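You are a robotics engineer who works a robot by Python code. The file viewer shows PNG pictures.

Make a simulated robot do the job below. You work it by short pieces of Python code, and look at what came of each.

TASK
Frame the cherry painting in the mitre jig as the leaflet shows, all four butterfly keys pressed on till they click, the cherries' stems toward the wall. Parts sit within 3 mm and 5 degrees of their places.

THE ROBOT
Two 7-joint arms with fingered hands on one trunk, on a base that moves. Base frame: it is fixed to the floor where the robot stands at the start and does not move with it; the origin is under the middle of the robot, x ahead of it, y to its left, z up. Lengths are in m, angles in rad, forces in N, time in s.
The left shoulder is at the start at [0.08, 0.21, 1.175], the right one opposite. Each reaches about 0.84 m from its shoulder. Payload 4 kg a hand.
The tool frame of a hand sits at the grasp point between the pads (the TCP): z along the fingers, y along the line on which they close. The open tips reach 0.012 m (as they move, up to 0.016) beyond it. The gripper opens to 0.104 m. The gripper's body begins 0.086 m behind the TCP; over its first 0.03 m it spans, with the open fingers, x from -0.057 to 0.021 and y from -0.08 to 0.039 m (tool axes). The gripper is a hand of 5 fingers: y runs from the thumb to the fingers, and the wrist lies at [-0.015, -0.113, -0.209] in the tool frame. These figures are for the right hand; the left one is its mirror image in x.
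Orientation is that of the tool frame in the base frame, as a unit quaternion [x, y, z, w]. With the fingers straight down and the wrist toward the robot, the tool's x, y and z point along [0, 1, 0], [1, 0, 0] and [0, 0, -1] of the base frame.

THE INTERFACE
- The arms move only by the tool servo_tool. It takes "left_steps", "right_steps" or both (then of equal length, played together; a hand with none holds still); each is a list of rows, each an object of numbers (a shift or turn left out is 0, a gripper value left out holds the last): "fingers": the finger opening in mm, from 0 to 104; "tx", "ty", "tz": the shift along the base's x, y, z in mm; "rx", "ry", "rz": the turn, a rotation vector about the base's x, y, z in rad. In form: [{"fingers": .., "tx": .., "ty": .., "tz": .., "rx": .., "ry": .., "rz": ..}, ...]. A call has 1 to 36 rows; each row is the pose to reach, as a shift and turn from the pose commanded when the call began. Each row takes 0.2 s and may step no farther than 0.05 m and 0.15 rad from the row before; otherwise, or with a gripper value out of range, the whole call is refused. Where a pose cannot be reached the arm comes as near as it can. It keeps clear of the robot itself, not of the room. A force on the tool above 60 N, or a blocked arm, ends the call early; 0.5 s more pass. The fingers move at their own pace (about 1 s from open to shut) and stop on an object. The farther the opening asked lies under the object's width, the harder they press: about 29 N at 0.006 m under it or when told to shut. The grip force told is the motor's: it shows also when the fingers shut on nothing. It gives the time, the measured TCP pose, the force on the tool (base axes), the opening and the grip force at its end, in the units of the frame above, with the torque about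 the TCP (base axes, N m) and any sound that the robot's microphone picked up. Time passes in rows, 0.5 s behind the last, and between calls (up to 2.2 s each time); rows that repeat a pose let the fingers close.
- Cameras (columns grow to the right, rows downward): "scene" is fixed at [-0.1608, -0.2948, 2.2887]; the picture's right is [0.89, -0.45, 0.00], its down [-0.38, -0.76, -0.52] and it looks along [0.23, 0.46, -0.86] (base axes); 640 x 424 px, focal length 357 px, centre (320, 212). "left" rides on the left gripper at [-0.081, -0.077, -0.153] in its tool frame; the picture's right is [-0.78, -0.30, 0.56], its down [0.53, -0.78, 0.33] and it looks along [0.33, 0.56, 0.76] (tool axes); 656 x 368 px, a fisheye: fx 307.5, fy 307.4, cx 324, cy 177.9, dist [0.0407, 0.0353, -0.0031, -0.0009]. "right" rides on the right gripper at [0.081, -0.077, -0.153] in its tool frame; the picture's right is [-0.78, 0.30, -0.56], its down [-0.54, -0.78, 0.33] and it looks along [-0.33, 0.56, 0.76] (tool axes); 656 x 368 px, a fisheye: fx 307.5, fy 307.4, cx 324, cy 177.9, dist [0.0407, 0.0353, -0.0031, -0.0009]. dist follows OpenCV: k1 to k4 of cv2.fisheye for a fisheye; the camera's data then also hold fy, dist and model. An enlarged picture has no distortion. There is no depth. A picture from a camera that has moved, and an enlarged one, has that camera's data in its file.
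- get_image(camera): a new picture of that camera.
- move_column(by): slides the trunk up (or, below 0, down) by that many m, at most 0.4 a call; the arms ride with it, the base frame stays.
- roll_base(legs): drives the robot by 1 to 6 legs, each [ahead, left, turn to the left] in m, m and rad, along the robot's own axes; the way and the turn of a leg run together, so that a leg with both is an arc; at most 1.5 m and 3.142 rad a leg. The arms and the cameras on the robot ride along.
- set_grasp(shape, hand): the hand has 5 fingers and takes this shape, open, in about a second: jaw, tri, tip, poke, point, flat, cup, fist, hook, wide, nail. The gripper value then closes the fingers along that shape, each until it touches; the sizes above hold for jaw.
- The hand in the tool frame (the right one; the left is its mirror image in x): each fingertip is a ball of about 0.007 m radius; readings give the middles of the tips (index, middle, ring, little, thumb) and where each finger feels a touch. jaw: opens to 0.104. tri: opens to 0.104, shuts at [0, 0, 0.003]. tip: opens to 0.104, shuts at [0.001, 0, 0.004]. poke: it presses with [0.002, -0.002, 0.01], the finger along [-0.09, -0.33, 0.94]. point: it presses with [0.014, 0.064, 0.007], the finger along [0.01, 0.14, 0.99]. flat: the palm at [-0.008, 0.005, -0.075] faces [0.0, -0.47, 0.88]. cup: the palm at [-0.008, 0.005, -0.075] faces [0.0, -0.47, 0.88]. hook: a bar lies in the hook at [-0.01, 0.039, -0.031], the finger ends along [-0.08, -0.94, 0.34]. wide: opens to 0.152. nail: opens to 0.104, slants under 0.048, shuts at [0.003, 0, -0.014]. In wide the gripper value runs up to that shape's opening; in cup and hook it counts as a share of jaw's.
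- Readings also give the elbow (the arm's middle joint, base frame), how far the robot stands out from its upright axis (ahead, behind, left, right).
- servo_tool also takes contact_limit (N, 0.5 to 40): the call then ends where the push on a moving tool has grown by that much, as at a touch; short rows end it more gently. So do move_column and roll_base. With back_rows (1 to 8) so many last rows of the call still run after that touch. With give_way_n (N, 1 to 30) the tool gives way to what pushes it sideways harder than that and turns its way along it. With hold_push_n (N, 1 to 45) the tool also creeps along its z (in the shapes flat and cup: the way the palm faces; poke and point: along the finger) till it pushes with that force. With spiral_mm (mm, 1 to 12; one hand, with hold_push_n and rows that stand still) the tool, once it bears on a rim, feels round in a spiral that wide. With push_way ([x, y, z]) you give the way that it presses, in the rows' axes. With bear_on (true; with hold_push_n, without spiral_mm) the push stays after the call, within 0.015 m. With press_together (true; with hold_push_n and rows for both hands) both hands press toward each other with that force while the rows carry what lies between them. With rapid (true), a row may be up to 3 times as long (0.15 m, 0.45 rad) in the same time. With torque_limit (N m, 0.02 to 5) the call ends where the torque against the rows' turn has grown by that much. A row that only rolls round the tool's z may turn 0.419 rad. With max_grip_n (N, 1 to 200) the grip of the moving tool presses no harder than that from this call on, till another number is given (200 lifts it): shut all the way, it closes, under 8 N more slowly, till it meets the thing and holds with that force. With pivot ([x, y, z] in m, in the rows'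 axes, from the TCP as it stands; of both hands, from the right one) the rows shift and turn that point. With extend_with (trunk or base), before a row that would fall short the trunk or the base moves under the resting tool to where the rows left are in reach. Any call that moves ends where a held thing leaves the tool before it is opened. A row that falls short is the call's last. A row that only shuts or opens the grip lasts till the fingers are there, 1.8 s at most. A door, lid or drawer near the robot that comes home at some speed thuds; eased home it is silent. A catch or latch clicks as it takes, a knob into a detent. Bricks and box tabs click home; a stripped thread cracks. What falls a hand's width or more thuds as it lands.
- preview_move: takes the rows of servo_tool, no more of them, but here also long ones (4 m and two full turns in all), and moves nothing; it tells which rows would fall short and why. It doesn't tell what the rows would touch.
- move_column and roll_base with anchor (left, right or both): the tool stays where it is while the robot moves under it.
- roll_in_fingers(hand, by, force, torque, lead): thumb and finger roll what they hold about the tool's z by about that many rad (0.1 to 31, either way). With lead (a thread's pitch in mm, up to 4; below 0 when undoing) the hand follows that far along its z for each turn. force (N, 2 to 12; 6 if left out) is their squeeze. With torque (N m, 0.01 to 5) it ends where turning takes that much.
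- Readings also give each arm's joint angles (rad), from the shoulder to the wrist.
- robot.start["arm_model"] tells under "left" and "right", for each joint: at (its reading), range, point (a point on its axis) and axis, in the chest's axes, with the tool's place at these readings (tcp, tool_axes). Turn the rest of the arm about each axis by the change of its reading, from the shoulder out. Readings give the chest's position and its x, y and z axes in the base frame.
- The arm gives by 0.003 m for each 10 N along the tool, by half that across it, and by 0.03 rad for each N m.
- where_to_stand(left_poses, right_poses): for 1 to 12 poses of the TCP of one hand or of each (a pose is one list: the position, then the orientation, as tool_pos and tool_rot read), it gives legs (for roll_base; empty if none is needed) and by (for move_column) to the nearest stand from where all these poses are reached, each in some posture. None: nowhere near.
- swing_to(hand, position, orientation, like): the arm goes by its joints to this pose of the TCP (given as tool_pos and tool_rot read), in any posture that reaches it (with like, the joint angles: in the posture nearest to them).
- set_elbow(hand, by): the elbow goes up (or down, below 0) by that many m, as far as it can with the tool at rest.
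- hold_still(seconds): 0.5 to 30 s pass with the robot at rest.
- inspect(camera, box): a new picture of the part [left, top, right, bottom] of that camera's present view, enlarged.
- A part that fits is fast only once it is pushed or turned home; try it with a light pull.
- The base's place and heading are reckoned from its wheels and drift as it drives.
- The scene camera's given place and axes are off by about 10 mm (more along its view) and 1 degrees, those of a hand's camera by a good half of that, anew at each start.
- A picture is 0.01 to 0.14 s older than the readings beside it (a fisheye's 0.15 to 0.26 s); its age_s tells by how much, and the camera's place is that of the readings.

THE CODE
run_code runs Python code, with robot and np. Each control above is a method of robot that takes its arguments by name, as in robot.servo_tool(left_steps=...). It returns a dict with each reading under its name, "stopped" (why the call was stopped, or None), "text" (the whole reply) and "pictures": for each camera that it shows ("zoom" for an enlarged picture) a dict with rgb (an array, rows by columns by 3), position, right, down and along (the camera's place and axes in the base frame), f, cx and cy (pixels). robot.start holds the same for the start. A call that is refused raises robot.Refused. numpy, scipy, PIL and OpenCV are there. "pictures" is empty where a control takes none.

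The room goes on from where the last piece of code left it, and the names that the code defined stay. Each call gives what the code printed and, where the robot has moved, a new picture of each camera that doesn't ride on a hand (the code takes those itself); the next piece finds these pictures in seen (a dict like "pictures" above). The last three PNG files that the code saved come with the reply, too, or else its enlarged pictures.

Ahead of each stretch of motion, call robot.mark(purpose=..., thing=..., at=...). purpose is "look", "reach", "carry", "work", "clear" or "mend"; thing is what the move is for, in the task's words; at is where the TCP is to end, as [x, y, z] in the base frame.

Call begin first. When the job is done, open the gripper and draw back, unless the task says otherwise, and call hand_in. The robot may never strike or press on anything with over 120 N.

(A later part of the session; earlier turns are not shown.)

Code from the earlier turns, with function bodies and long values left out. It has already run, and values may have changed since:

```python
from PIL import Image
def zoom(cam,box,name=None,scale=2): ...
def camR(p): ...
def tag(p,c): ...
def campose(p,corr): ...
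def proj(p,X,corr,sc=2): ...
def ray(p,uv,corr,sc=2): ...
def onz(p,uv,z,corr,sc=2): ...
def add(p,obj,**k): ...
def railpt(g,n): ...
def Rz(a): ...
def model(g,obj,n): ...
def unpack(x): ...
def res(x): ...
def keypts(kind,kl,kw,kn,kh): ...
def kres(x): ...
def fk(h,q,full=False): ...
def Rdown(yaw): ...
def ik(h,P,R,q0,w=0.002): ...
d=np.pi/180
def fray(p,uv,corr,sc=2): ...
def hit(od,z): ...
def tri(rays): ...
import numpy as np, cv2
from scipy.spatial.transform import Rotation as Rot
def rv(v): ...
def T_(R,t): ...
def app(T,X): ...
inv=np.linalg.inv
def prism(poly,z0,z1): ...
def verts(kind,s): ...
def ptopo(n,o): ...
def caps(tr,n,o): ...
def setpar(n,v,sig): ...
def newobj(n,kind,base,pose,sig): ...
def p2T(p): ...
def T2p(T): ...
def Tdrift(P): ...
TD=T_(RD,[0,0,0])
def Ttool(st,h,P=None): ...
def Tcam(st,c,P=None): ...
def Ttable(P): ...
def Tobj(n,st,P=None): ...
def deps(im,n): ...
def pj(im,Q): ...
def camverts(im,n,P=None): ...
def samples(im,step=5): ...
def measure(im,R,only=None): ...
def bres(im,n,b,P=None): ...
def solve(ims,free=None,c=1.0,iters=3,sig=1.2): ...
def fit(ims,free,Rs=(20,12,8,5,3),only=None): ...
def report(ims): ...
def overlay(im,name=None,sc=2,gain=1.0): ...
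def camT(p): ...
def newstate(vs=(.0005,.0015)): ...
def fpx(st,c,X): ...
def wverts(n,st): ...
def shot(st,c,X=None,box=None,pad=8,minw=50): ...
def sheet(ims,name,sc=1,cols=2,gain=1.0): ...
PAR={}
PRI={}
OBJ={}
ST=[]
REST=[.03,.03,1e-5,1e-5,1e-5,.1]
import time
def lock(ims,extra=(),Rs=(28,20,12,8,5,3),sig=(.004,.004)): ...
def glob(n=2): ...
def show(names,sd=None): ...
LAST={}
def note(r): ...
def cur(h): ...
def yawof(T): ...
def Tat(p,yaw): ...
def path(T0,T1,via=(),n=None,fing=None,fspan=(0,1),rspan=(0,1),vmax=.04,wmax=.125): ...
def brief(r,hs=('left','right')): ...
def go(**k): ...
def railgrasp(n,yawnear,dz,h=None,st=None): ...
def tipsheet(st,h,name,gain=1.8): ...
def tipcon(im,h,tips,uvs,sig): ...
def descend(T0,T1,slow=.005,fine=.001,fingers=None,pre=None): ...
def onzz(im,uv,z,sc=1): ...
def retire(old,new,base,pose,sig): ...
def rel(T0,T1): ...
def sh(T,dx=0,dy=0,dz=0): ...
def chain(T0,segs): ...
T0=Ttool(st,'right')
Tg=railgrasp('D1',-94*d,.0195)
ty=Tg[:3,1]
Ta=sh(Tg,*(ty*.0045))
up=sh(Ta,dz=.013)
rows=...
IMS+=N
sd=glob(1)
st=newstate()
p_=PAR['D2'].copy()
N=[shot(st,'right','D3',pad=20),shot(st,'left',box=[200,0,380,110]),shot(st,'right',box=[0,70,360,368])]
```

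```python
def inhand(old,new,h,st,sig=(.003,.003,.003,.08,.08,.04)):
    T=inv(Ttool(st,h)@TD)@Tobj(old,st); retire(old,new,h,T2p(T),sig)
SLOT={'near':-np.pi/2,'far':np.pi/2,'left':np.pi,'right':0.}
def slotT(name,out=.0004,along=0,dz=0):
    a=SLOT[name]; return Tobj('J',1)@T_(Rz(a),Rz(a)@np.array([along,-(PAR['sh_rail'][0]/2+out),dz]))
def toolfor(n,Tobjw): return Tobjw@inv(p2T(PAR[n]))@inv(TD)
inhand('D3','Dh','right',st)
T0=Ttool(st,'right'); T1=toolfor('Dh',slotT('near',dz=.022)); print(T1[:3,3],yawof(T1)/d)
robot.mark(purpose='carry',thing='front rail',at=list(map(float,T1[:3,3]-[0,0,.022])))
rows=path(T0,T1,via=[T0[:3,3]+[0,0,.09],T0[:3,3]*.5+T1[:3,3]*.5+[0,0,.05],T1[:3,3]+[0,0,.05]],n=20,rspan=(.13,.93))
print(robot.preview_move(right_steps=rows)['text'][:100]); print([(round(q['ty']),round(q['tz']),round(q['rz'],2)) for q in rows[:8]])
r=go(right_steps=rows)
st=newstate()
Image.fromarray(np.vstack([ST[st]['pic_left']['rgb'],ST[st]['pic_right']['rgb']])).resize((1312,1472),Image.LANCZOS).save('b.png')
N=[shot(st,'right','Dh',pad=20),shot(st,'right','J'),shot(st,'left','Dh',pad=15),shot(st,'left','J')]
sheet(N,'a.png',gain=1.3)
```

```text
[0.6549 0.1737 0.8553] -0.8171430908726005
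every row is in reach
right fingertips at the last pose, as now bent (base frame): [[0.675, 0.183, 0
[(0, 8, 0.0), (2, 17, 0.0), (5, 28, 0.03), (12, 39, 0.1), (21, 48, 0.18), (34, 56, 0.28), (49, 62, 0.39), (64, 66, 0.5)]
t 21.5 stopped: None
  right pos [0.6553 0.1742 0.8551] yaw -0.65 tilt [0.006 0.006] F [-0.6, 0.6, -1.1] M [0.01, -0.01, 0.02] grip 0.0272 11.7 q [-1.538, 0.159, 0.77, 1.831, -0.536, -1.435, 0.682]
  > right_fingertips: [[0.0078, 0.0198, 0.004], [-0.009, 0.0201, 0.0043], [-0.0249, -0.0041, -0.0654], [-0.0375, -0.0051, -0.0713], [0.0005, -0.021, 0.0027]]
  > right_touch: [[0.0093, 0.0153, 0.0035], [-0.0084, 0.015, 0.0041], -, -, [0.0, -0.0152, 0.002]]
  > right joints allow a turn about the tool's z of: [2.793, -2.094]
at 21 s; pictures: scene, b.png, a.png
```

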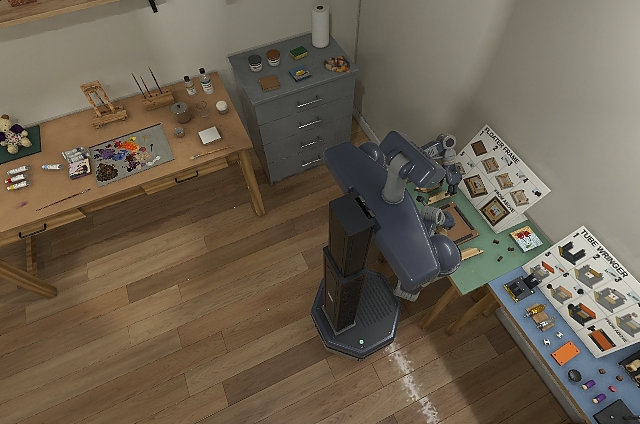

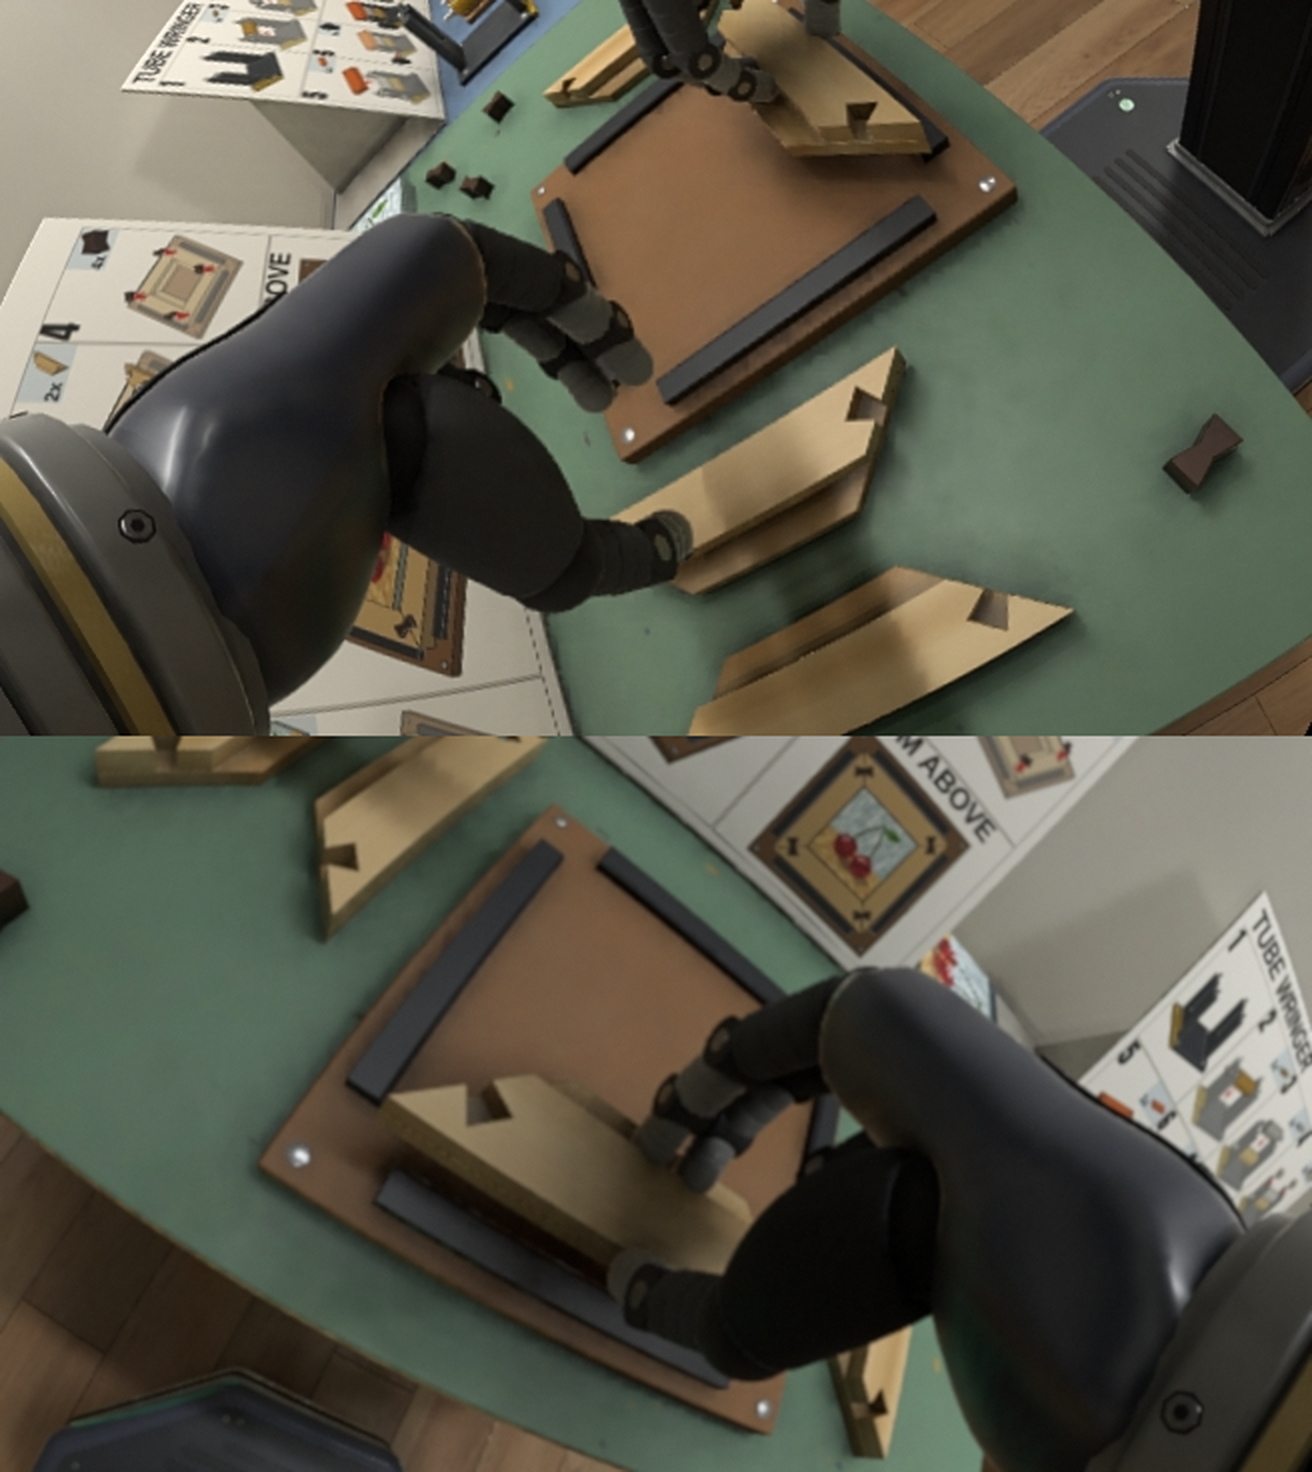

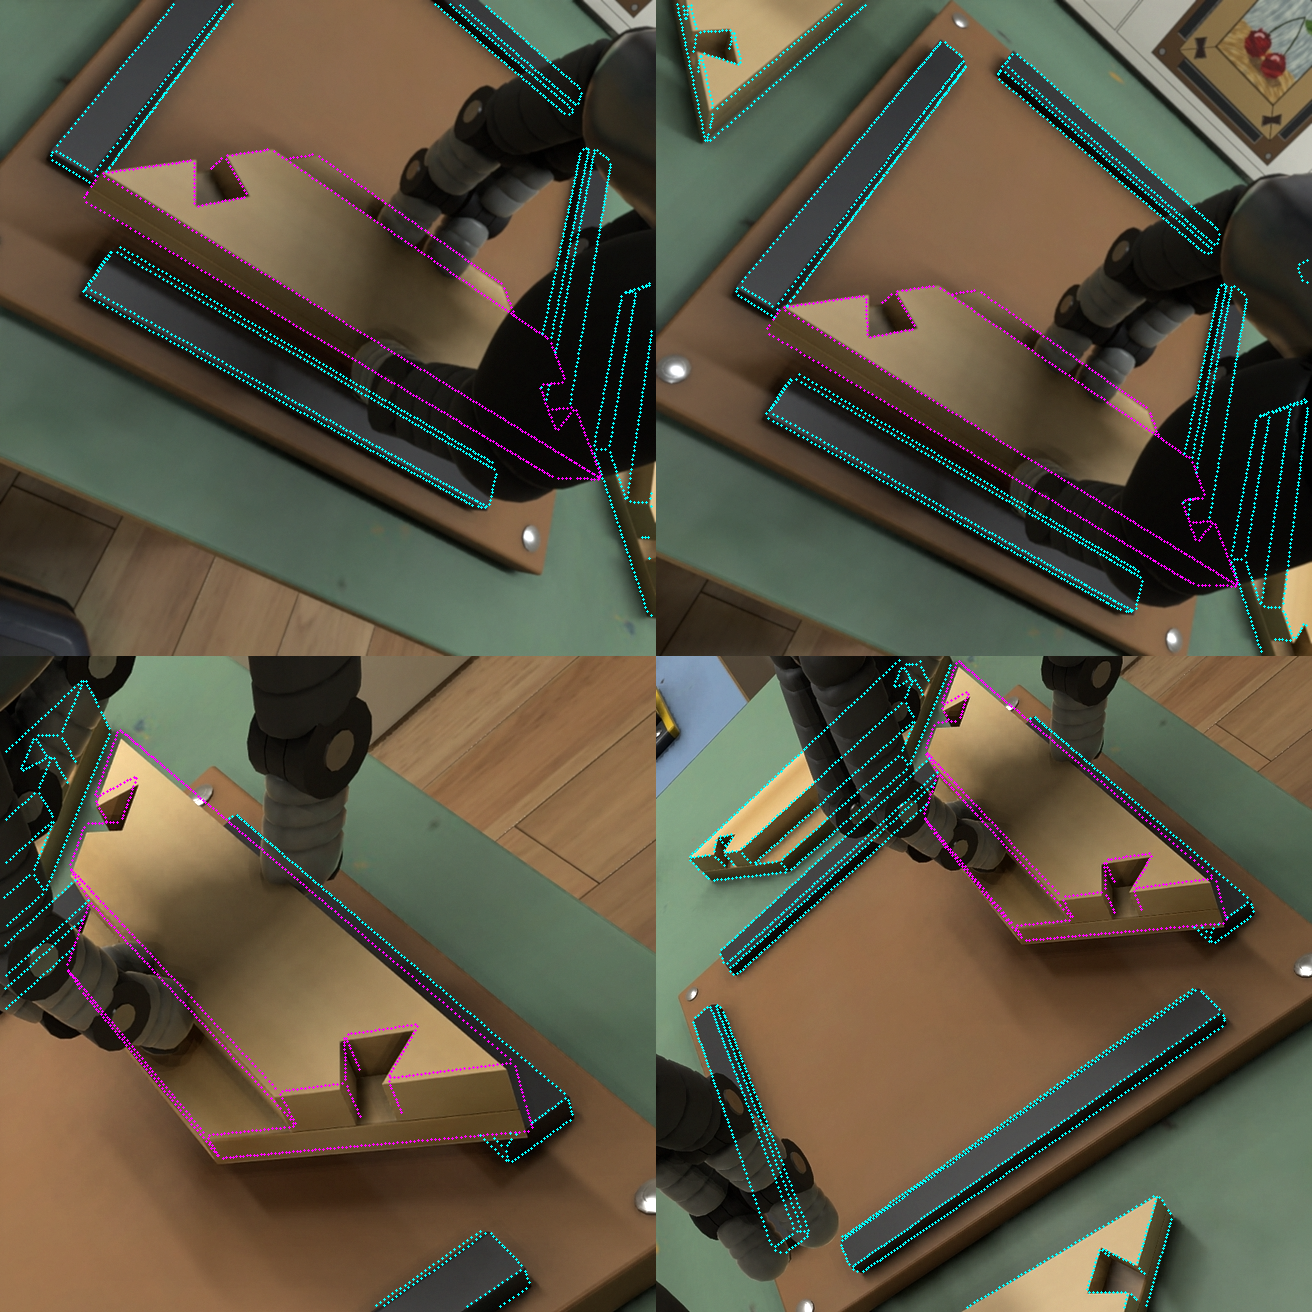

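```python
lock(N,extra=['Dh'],Rs=(10,6,4,3)); IMS+=N; sd=glob(1); report(N); show(['Dh','zt','J',f'v{st}right',f'v{st}left','he_right','he_left','sh_jig'],sd)
def slotErr(n,slot,st,**k): 
    e=T2p(inv(slotT(slot,**k))@Tobj(n,st)); print(n,'vs',slot,'along,inward,up mm',(e[:3]*1000).round(2),'tilt,yaw deg',(e[3:]/d).round(2)); return e
slotErr('Dh','near',st,out=0); print(ST[st]['right'][:3,3],cur('right')[:3,3])
```

```text
6 right 657  C:46/168(0.28) Dh:231/468(0.19) J:506/881(0.32)
6 right 598  B:140/156(0.19) C:44/211(0.38) Dh:210/428(0.19) J:647/1040(0.27)
6 left 1185  C:43/178(0.55) Dh:432/586(0.17) J:157/288(0.33)
6 left 774  B:105/112(0.12) C:175/329(0.11) Dh:273/380(0.14) J:663/897(0.19)
Dh [  -15.89    -0.16   -19.88    16.37     6.42 -1596.99] [0.27 0.26 0.56 0.97 1.61 1.22]
zt [801.87] [0.58]
J [720.99 170.62  12.14  -0.     0.   -37.77] [0.24 0.25 0.04 0.01 0.01 1.04]
v6right [ 0.66 -0.09 -0.46 -3.16  0.29 -1.94] [0.32 0.3  0.24 0.8  0.83 0.69]
v6left [-0.   -0.21  0.17  0.26 -0.38  0.35] [0.24 0.24 0.23 0.71 0.78 0.67]
he_right [-3.09 -0.33  8.93  3.39  2.21 -2.85] [0.33 0.29 0.51 0.89 0.81 0.99]
he_left [ 4.11  4.46 -2.19 -5.02  3.81  4.32] [0.35 0.34 0.55 0.93 0.77 0.98]
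sh_jig [82.86 96.56 69.83  6.7   2.19  1.6 ] [0.07 0.08 0.06 0.03 0.02 0.03]
Dh vs near along,inward,up mm [-0.9   0.22 20.54] tilt,yaw deg [-0.17  1.   -0.01]
[0.6545 0.1746 0.855 ] [0.6553 0.1742 0.8551]
at 21 s; pictures: none, as the robot has not moved
```

```python
def cmdto(n,h,st,Tw):
    T0=Ttool(st,h); T1=Tw@inv(Tobj(n,st))@T0; return T0,T1
T0,T1=cmdto('Dh','right',st,slotT('near',out=.0002,dz=.002))
rows=descend(T0,T1,slow=.006,fine=.002); r=go(right_steps=rows,contact_limit=4)
def held_views(st,n,h,other=True):
    o='left' if h=='right' else 'right'
    N=[shot(st,h,n,pad=20),shot(st,h,'J')]
    if other: N+=[shot(st,o,n,pad=15),shot(st,o,'J')]
    return [i for i in N if i]
def rehold(n,st):
    k=n.split('_')[0]+'_%d'%st; retire(n,k,OBJ[n]['base'],PAR[n].copy(),(.002,.002,.002,.04,.04,.03)); return k
st=newstate(); hn=rehold('Dh',st); N=held_views(st,hn,'right'); lock(N,extra=[hn],Rs=(8,5,3,2.5)); report(N); slotErr(hn,'near',st,out=0); show([hn,f'v{st}right'])
```

```text
t 22.9 stopped: None
  right pos [0.655  0.1754 0.8354] yaw -0.65 tilt [ 0.007 -0.016] F [-0.8, 0.3, -0.5] M [-0.05, -0.04, -0.04] grip 0.0272 12.7 q [-1.546, 0.134, 0.757, 1.778, -0.55, -1.396, 0.731]
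  > right_fingertips: [[0.0078, 0.0198, 0.004], [-0.009, 0.0201, 0.0043], [-0.0249, -0.0041, -0.0654], [-0.0375, -0.0051, -0.0713], [0.0005, -0.021, 0.0027]]
  > right_touch: [[0.009, 0.0153, 0.0039], [-0.0088, 0.0141, 0.0043], -, -, [-0.0013, -0.0155, 0.0017]]
  > right joints allow a turn about the tool's z of: [2.793, -2.269]
7 right 662  C:10/62(0.09) Dh_7:169/383(0.32) J:212/889(0.85)
7 right 562  B:8/143(1.69) C:48/215(0.66) Dh_7:150/323(0.31) J:301/1003(0.74) P:4/28(0.56)
7 left 1221  C:0/126(1.58) Dh_7:423/593(0.30) J:195/312(0.29)
7 left 774  B:105/112(0.14) C:171/329(0.13) Dh_7:258/370(0.22) J:655/914(0.18)
Dh_7 vs near along,inward,up mm [-0.69 -0.32  2.34] tilt,yaw deg [ 0.19 -0.21 -0.  ]
Dh_7 [  -16.74     0.2    -18.14    20.41    17.07 -1591.67] 
v7right [  0.13   0.66  -1.18  -7.03 -12.04  -3.87]
at 23 s; pictures: scene, 107_zoom.png, 108_zoom.png, 109_zoom.png
```

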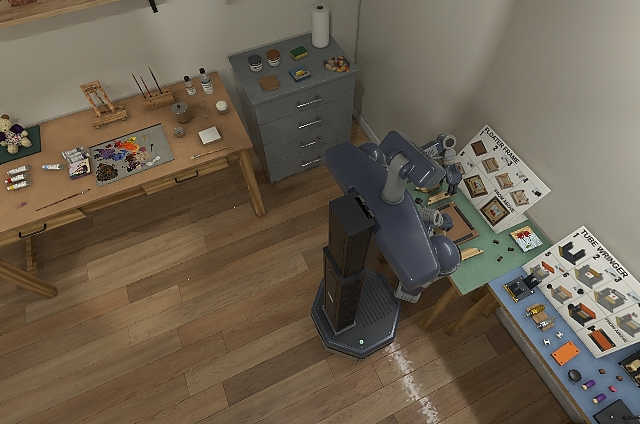

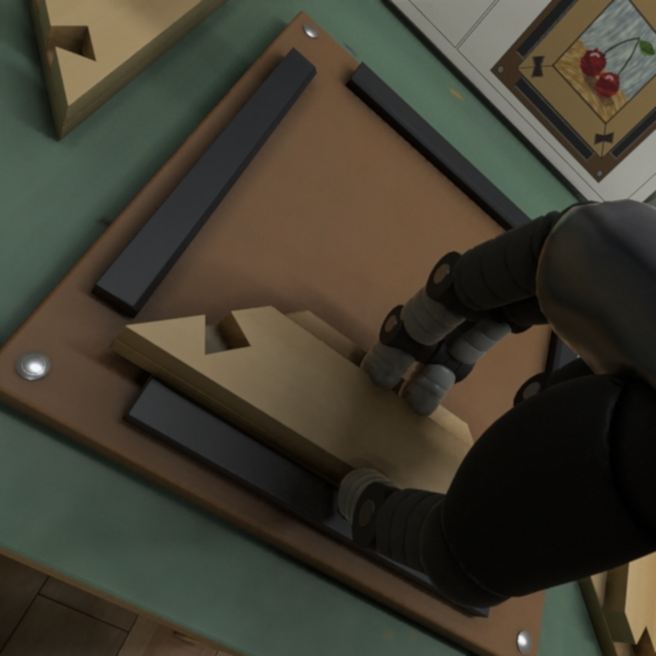

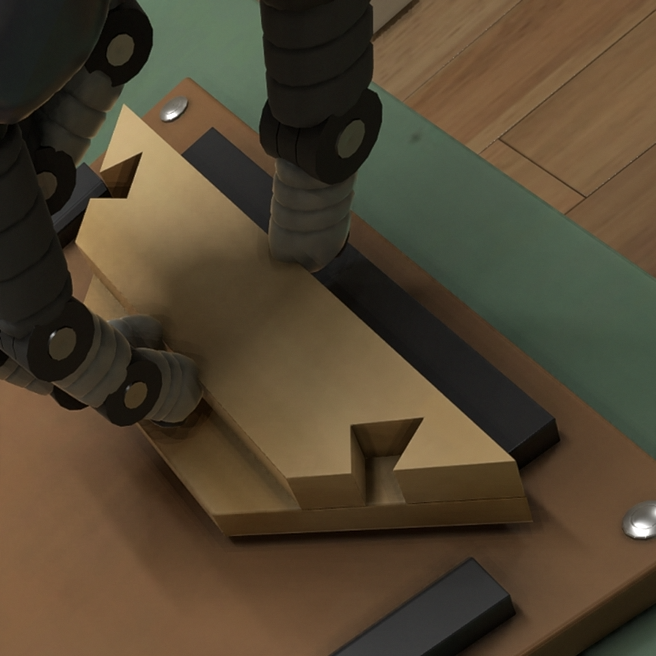

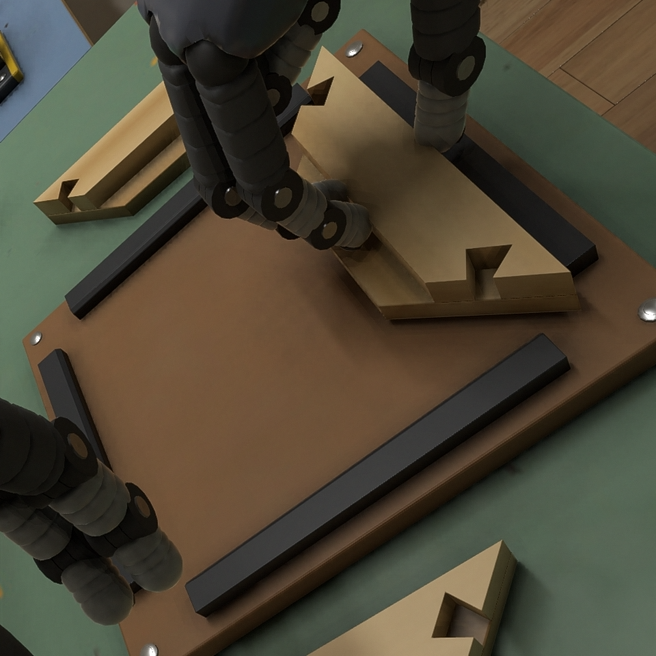

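```python
KF=[0.0407,0.0353,-0.0031,-0.0009]
def handmask(st,h):
    M=np.zeros((736,1312),np.uint8)
    body=np.array([(815,270),(855,228),(925,230),(1050,315),(1240,480),(1312,470),(1312,736),(995,736),(935,590),(865,618),(760,662),(700,640),(712,540),(775,445),(860,410),(795,425),(795,395),(825,370)])
    mir=lambda P: np.c_[1308-np.atleast_2d(P)[:,0],np.atleast_2d(P)[:,1]] if h=='left' else np.atleast_2d(P)
    cv2.fillPoly(M,[mir(body).astype(np.int32)],1)
    tp=fpx(st,h,app(Ttool(st,h),np.array(ST[st]['tips_'+h])))*2
    def ln(P,w):
        for a,b in zip(P[:-1],P[1:]): cv2.line(M,tuple(map(int,a)),tuple(map(int,b)),1,w)
    ln([mir((840,270))[0],mir((730,300))[0],tp[0]],58); ln([mir((840,330))[0],mir((770,345))[0],tp[1]],56); ln([mir((760,610))[0],tp[4]],72)
    return M
def addmask(im):
    if im['cam']=='scene' or 'tips_'+im['cam'] not in ST[im['st']]: return im
    key='mask_'+im['cam']; s=ST[im['st']]
    if key not in s: s[key]=handmask(im['st'],im['cam'])
    H,W=im['rgb'].shape[:2]; u,v=np.meshgrid((np.arange(W)+.5-im['cx'])/im['f'],(np.arange(H)+.5-im['cy'])/im['f'])
    rr=np.hypot(u,v); th=np.arctan(rr); td=th*(1+KF[0]*th**2+KF[1]*th**4+KF[2]*th**6+KF[3]*th**8)/np.maximum(rr,1e-9)
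    im['mask']=cv2.remap(s[key],((324+307.5*u*td)*2).astype(np.float32),((177.9+307.4*v*td)*2).astype(np.float32),cv2.INTER_NEAREST,borderMode=cv2.BORDER_REPLICATE)>0
    return im
_ns=newstate; _shot=shot
def newstate():
    s=_ns((.0006,.002))
    for h in('left','right'): ST[s]['tips_'+h]=LAST[h+'_fingertips']
    return s
def shot(*a,**k):
    im=_shot(*a,**k); return addmask(im) if im else None
def score(ims,only=None): return sum((b['w']*np.exp(-(bres(im,n,b)/.7)**2)).sum() for im in ims for n,b in im.get('B',{}).items() if only is None or n in only)
def lock2(ims,extra=(),tries=3,static=None):
    """each camera on the fixed things first, then the moved things, then all"""
    rng=np.random.default_rng(0)
    for c in('left','right'):
        I=[im for im in ims if im['cam']==c]
        if not I: continue
        v=f"v{I[0]['st']}{c}"; only=static or [n for n in I[0]['objs'] if n not in extra]; old=PRI[v]; PRI[v]=(old[0],np.array([.002]*3+[.004]*3)); best=(-1,None)
        I=sorted(I,key=lambda im:im['f'])[:2]
        for t in range(tries):
            PAR[v]=np.zeros(6) if t<2 else rng.normal(size=6)*np.r_[[.001]*3,[.002]*3]
            for im in I: im['B']={}
            fit(I,{v},Rs=[(12,8,5,3),(6,4,3),(9,6,4,3)][min(t,2)],only=only); s=score(I,only)
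            if s>best[0]: best=(s,PAR[v].copy())
        PAR[v]=best[1]; PRI[v]=old
    for n in extra:
        p0=PAR[n].copy(); best=(-1,None)
        for Rs in((20,14,9,6,4,3),(10,7,4,3),(5,3)):
            PAR[n]=p0.copy()
            for im in ims: im['B']={}
            fit(ims,{n},Rs=Rs,only=[n]); s=score(ims,[n])
            if s>best[0]: best=(s,PAR[n].copy())
        PAR[n]=best[1]
    lock(ims,extra,Rs=(3,2.5),sig=(.002,.004))
for h in('left','right'): ST[st]['tips_'+h]=LAST[h+'_fingertips']
for im in N: addmask(im)
PAR[hn]=PAR['Dh'].copy(); lock2(N,[hn]); report(N); slotErr(hn,'near',st,out=0); show([hn,f'v{st}right'])
sheet(N,'a.png',gain=1.3)
```

```text
7 right 662  Dh_7:198/478(0.41) C:9/53(0.13) J:291/897(0.47)
7 right 562  Dh_7:178/405(0.38) B:76/155(0.79) C:26/213(0.52) J:434/998(0.30)
7 left 1221  Dh_7:400/593(0.18) C:3/126(1.76) J:194/313(0.35)
7 left 774  Dh_7:259/371(0.11) B:106/112(0.19) C:170/329(0.15) J:633/913(0.17)
Dh_7 vs near along,inward,up mm [-2.2   0.1   3.85] tilt,yaw deg [ 0.13  0.14 -0.1 ]
Dh_7 [  -16.83     0.17   -18.41    18.29     6.39 -1599.53] 
v7right [ 0.91  2.13  0.4   1.33 -0.63  2.21]
at 23 s; pictures: a.png
```

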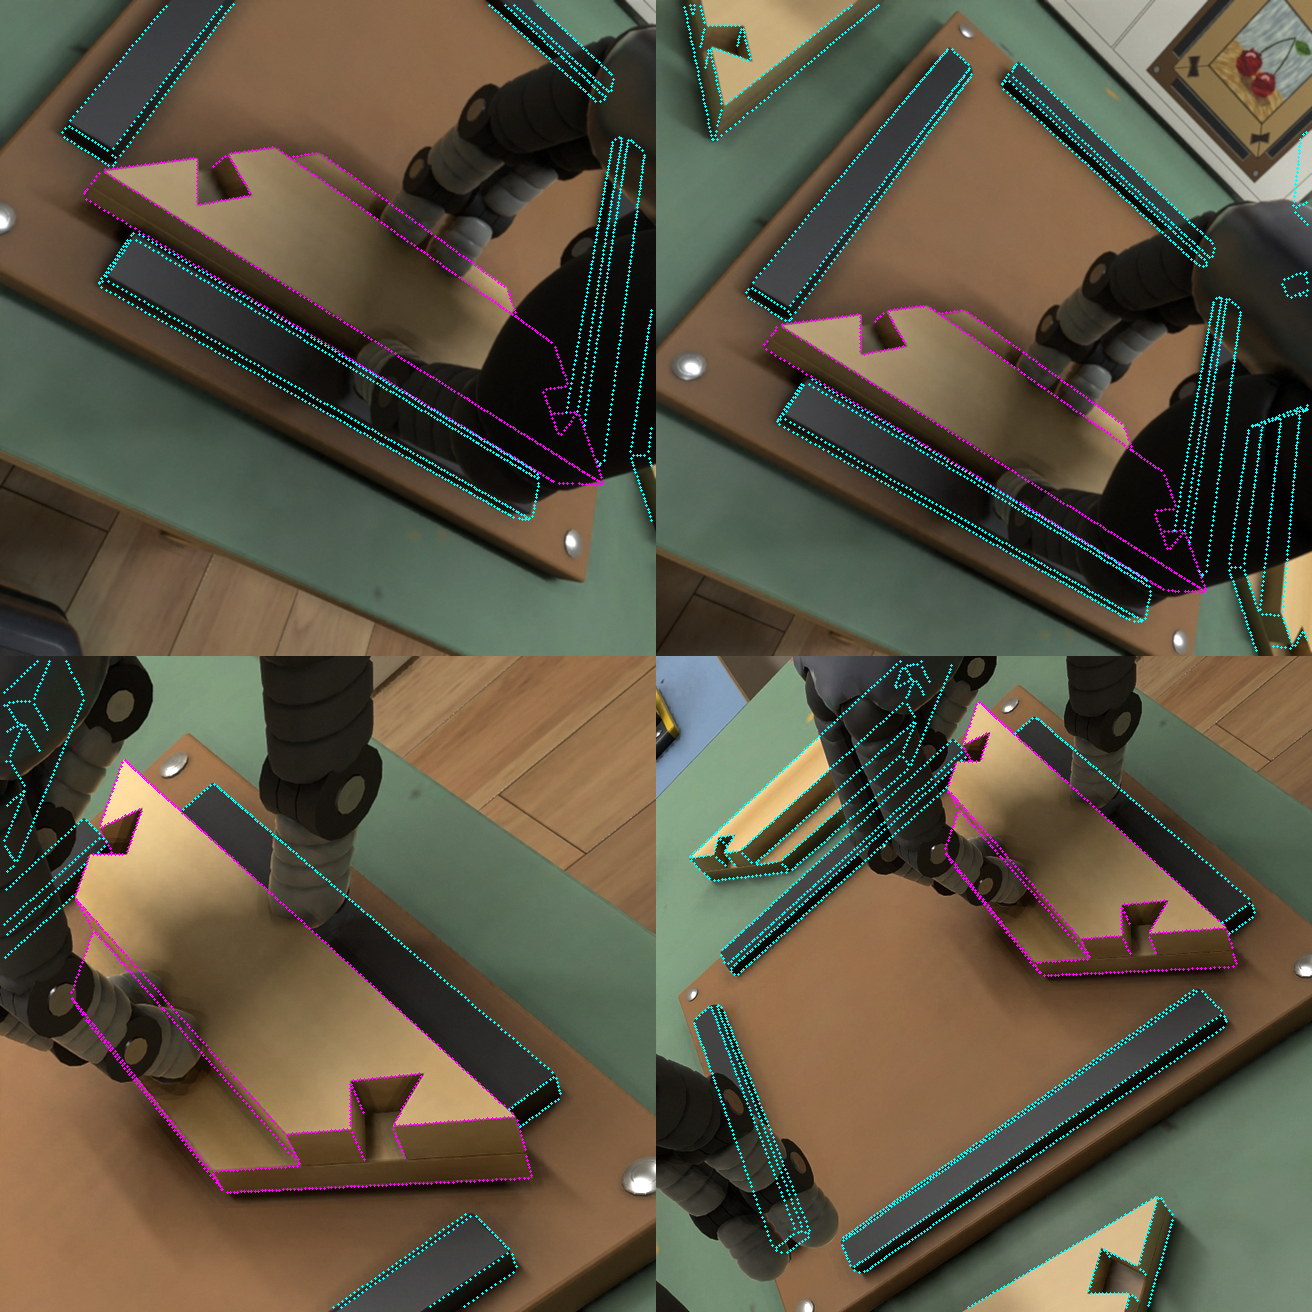

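```python
r0=robot.get_image(camera='right'); print(r0['text']); 
st=newstate(); print(ST[st]['right'][:3,3],ST[st-1]['right'][:3,3], Rot.from_matrix(ST[st]['right'][:3,:3]@ST[st-1]['right'][:3,:3].T).as_rotvec())
old=N; hn=rehold(hn,st); PAR[hn]=PAR['Dh'].copy(); PRI[hn]=(PAR['Dh'].copy(),PRI[hn][1])
N=held_views(st,hn,'right'); 
for c in('left','right'):
    print(c,np.abs(ST[st]['pic_'+c]['rgb'].astype(float)-ST[st-1]['pic_'+c]['rgb']).mean())
sheet(N,'b.png',gain=1.3)
lock2(N,[hn]); report(N); slotErr(hn,'near',st,out=0); show([hn,f'v{st}right']); sheet(N,'a.png',gain=1.3)
```

```text
taken
[0.655  0.1737 0.8361] [0.655  0.1737 0.8361] [0. 0. 0.]
left 3.483705317691764
right 2.3586362782785435
8 right 662  Dh_8:197/478(0.42) C:9/53(0.16) J:287/897(0.47)
8 right 562  Dh_8:178/405(0.40) B:77/155(0.83) C:26/213(0.49) J:440/998(0.33)
8 left 1221  Dh_8:400/593(0.18) C:4/126(1.84) J:193/313(0.34)
8 left 774  Dh_8:261/371(0.13) B:106/112(0.18) C:171/329(0.15) J:633/913(0.18)
Dh_8 vs near along,inward,up mm [-2.2   0.1   3.86] tilt,yaw deg [ 0.13  0.14 -0.1 ]
Dh_8 [  -16.84     0.17   -18.4     18.35     6.52 -1599.54] 
v8right [ 0.92  2.13  0.4   1.27 -0.62  2.22]
at 23 s; pictures: b.png, a.png
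```

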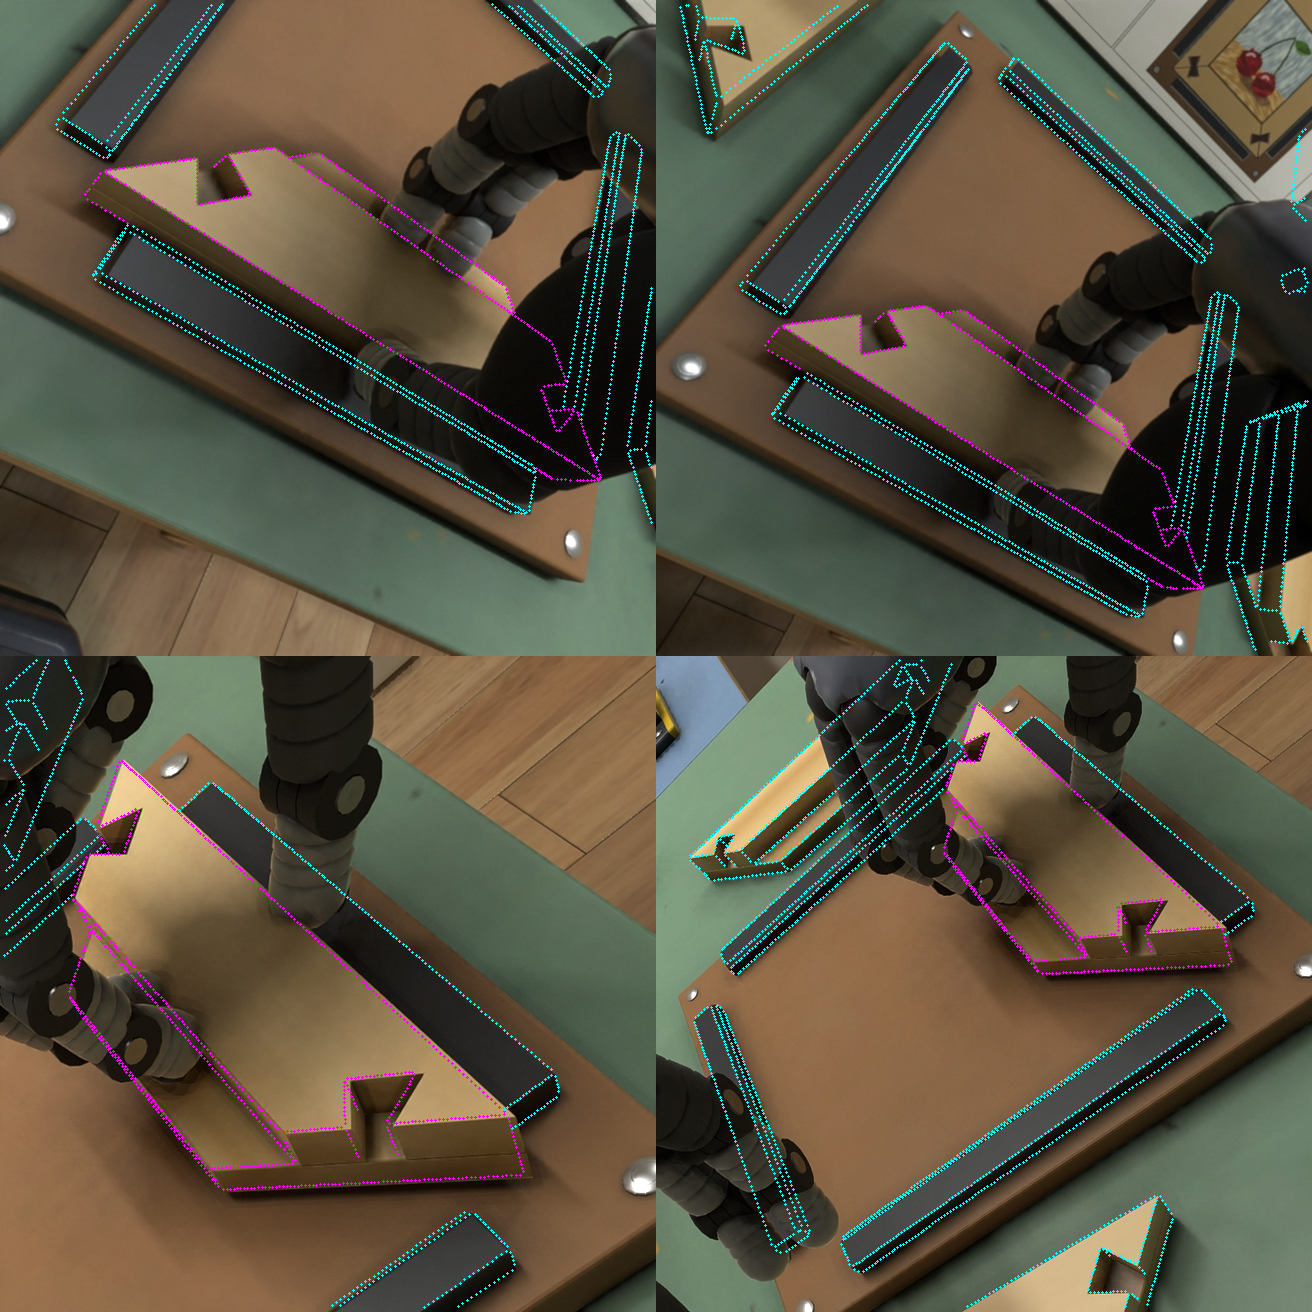

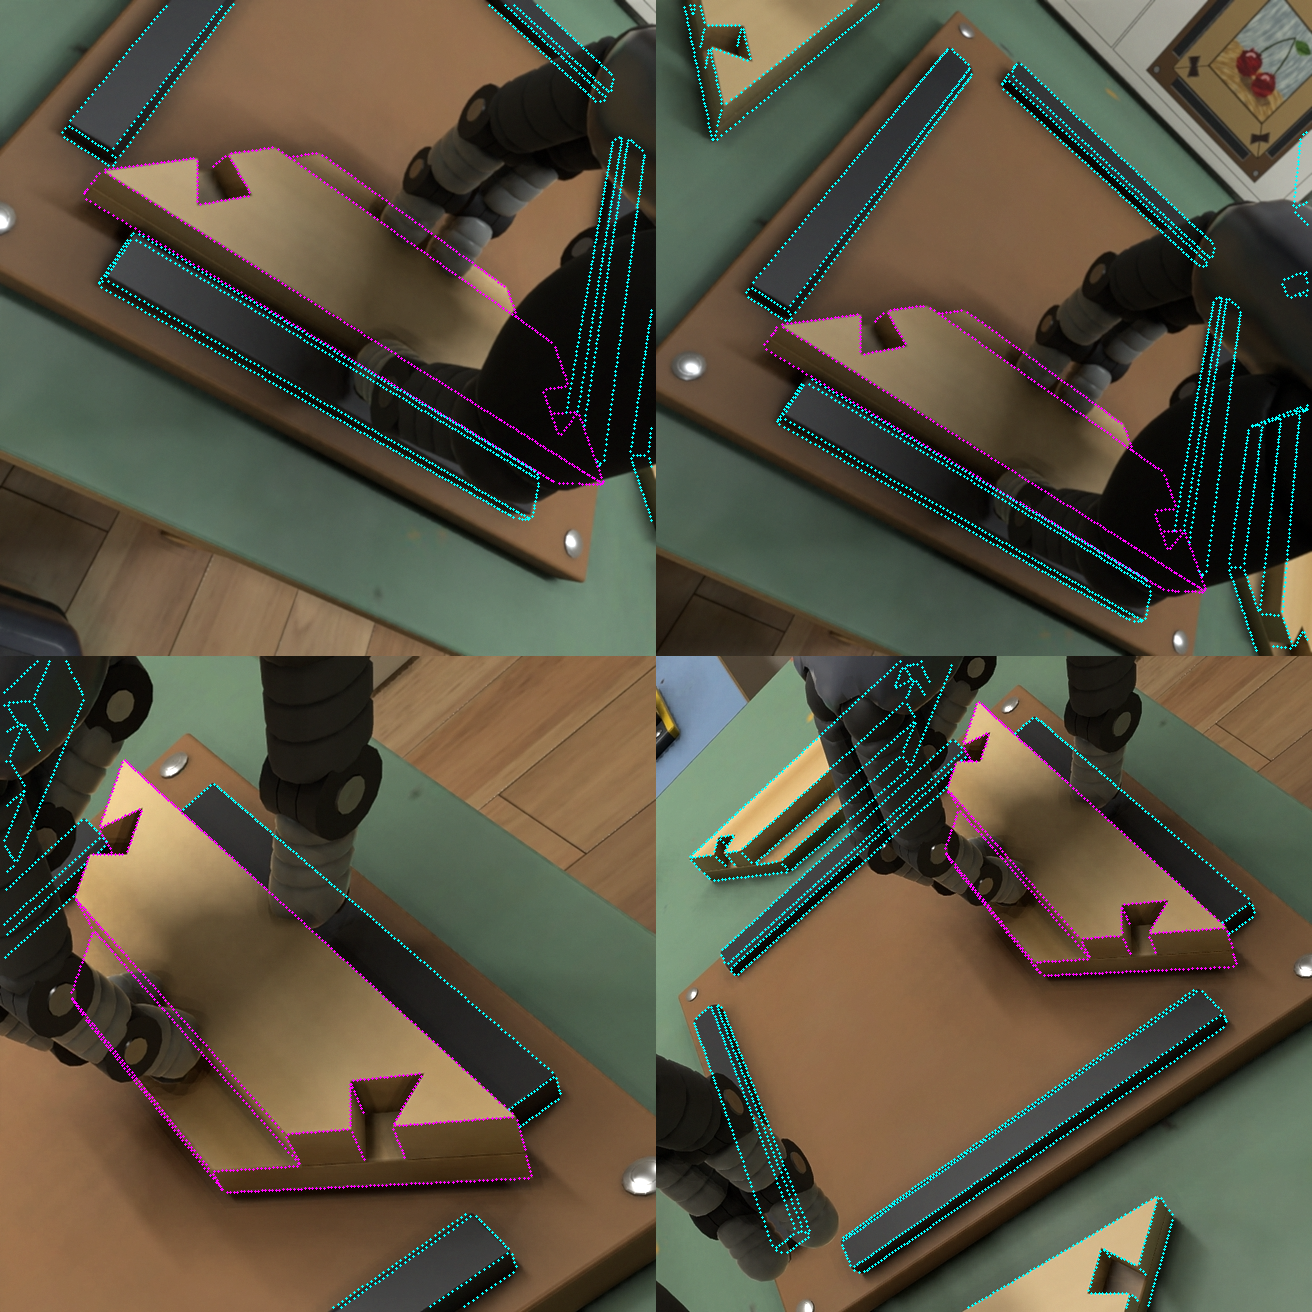

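```python
v=f'v{st}right'; I=N[:2]; rng=np.random.default_rng(1); old=PRI[v]; PRI[v]=(old[0],np.array([.004]*3+[.01]*3)); out=[]
base=PAR[v].copy()
for t in range(14):
    PAR[v]=base+rng.normal(size=6)*np.r_[[.0012]*3,[.003]*3]
    for im in I: im['B']={}
    fit(I,{v},Rs=(8,5,3,2.5),only=['J','B','C']); out.append((score(I),PAR[v].copy()))
for s_,p_ in sorted(out,key=lambda a:-a[0]): print(round(s_),(p_*1000).round(1))
PAR[v]=max(out,key=lambda a:a[0])[1]; fit(I,{v},Rs=(3,),only=['J','B','C']); PRI[v]=old; report(I); overlay(I[1],'a.png',gain=1.5)
print({k:v for k,v in I[1].items() if k in('position','age_s','along')},ST[st]['pic_right']['position'],ST[st]['pic_right']['along'])
```

```text
670 [-0.5  2.1  1.3  2.  -0.9  1.2]
670 [-0.5  2.1  1.3  2.  -0.9  1.2]
669 [-0.5  2.1  1.3  2.  -0.9  1.2]
669 [-0.5  2.1  1.3  2.  -0.9  1.2]
572 [0.9 2.  0.8 3.  2.3 2.5]
570 [0.9 2.  0.9 3.1 2.3 2.4]
570 [0.9 2.  0.9 3.2 2.4 2.4]
569 [0.9 2.  0.9 3.2 2.4 2.4]
568 [0.9 2.  0.8 2.9 2.  2.7]
568 [0.9 2.  0.9 3.2 2.4 2.4]
565 [2.8 1.8 0.6 8.5 9.1 2.5]
445 [ 1.1 -0.3 -0.4  3.2 -4.4  1.5]
417 [  2.9   2.   -0.3   2.5 -15.9   1.2]
324 [-2.7 -0.2  1.4  5.3 -8.9  3.9]
8 right 662  C:9/59(0.09) J:269/794(0.34)
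8 right 562  B:135/154(0.10) C:46/215(0.26) J:421/912(0.21)
{'position': array([0.5768, 0.258 , 0.987 ]), 'along': array([ 0.5582, -0.3525, -0.7511]), 'age_s': 0.258} [0.5768 0.258  0.987 ] [ 0.5582 -0.3525 -0.7511]
at 23 s; pictures: a.png
```

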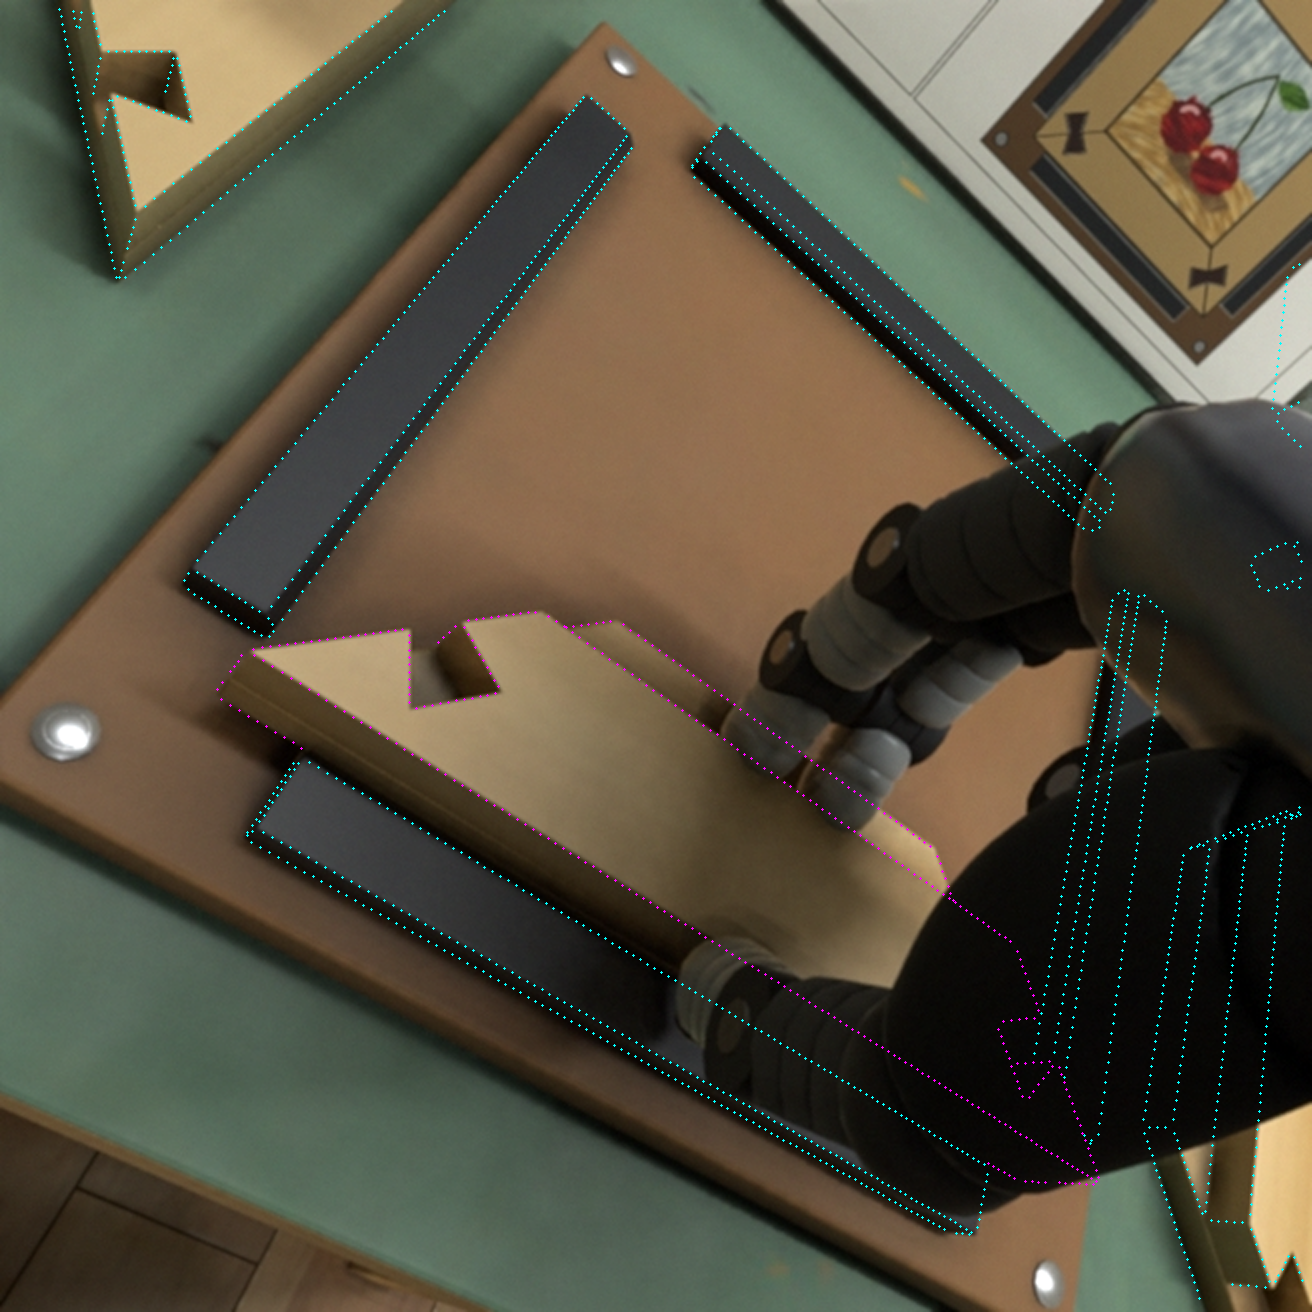

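```python
def newstate():
    s=_ns((.001,.002))
    for h in('left','right'): ST[s]['tips_'+h]=LAST[h+'_fingertips']; ST[s]['read_'+h]=cur(h)
    return s
for k in PAR:
    if k[0]=='v': PRI[k]=(PRI[k][0],np.array([.001]*3+[.002]*3))
def lock2(ims,extra=(),tries=7,static=None,otries=5):
    rng=np.random.default_rng(0)
    for c in('left','right'):
        I=[im for im in ims if im['cam']==c]
        if not I: continue
        s_=I[0]['st']; v=f"v{s_}{c}"; only=static or [n for n in I[0]['objs'] if n not in extra]; old=PRI[v]; PRI[v]=(old[0],np.array([.002]*3+[.004]*3)); res_=[]
        I=sorted(I,key=lambda im:im['f'])[:2]
        mid=np.r_[(ST[s_]['read_'+c][:3,3]-ST[s_][c][:3,3])/2,0,0,0] if 'read_'+c in ST[s_] else np.zeros(6)
        for t in range(tries):
            PAR[v]=mid+(rng.normal(size=6)*np.r_[[.0012]*3,[.002]*3] if t else 0)
            for im in I: im['B']={}
            fit(I,{v},Rs=(12,8,5,3) if t==0 else (8,5,3),only=only); res_.append((score(I,only),PAR[v].copy()))
        PAR[v]=max(res_,key=lambda a:a[0])[1]; PRI[v]=old; print(c,'scores',sorted([round(a[0]) for a in res_])[::-1])
    for n in extra:
        p0=PAR[n].copy(); res_=[]; sg=np.minimum(PRI[n][1],[.001]*3+[.01]*3)
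        for t in range(otries):
            PAR[n]=p0+(rng.normal(size=6)*sg if t>2 else 0)
            for im in ims: im['B']={}
            fit(ims,{n},Rs=[(20,14,9,6,4,3),(5,3),(10,7,4,3)][min(t,2)],only=[n]); res_.append((score(ims,[n]),PAR[n].copy()))
        PAR[n]=max(res_,key=lambda a:a[0])[1]; print(n,'scores',sorted([round(a[0]) for a in res_])[::-1])
    lock(ims,extra,Rs=(3,2.5),sig=(.002,.004))
t0=time.time(); PAR[hn]=PAR['Dh'].copy(); lock2(N,[hn]); report(N); slotErr(hn,'near',st,out=0); show([hn,f'v{st}right']); print(time.time()-t0); sheet(N,'a.png',gain=1.3)
```

```text
left scores [844, 843, 842, 842, 842, 842, 830]
right scores [568, 567, 565, 472, 369, 351, 226]
Dh_8 scores [599, 587, 587, 586, 568]
8 right 662  Dh_8:197/478(0.39) C:9/53(0.17) J:287/897(0.48)
8 right 562  Dh_8:175/405(0.40) B:77/155(0.81) C:25/213(0.50) J:440/998(0.31)
8 left 1221  Dh_8:401/593(0.17) C:4/126(1.85) J:192/313(0.34)
8 left 774  Dh_8:260/371(0.12) B:106/112(0.18) C:171/329(0.15) J:632/913(0.18)
Dh_8 vs near along,inward,up mm [-2.21  0.1   3.87] tilt,yaw deg [ 0.12  0.14 -0.1 ]
Dh_8 [  -16.84     0.17   -18.4     18.36     6.54 -1599.51] 
v8right [ 0.92  2.13  0.41  1.32 -0.56  2.17] 
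12.081443548202515
at 23 s; pictures: a.png
```

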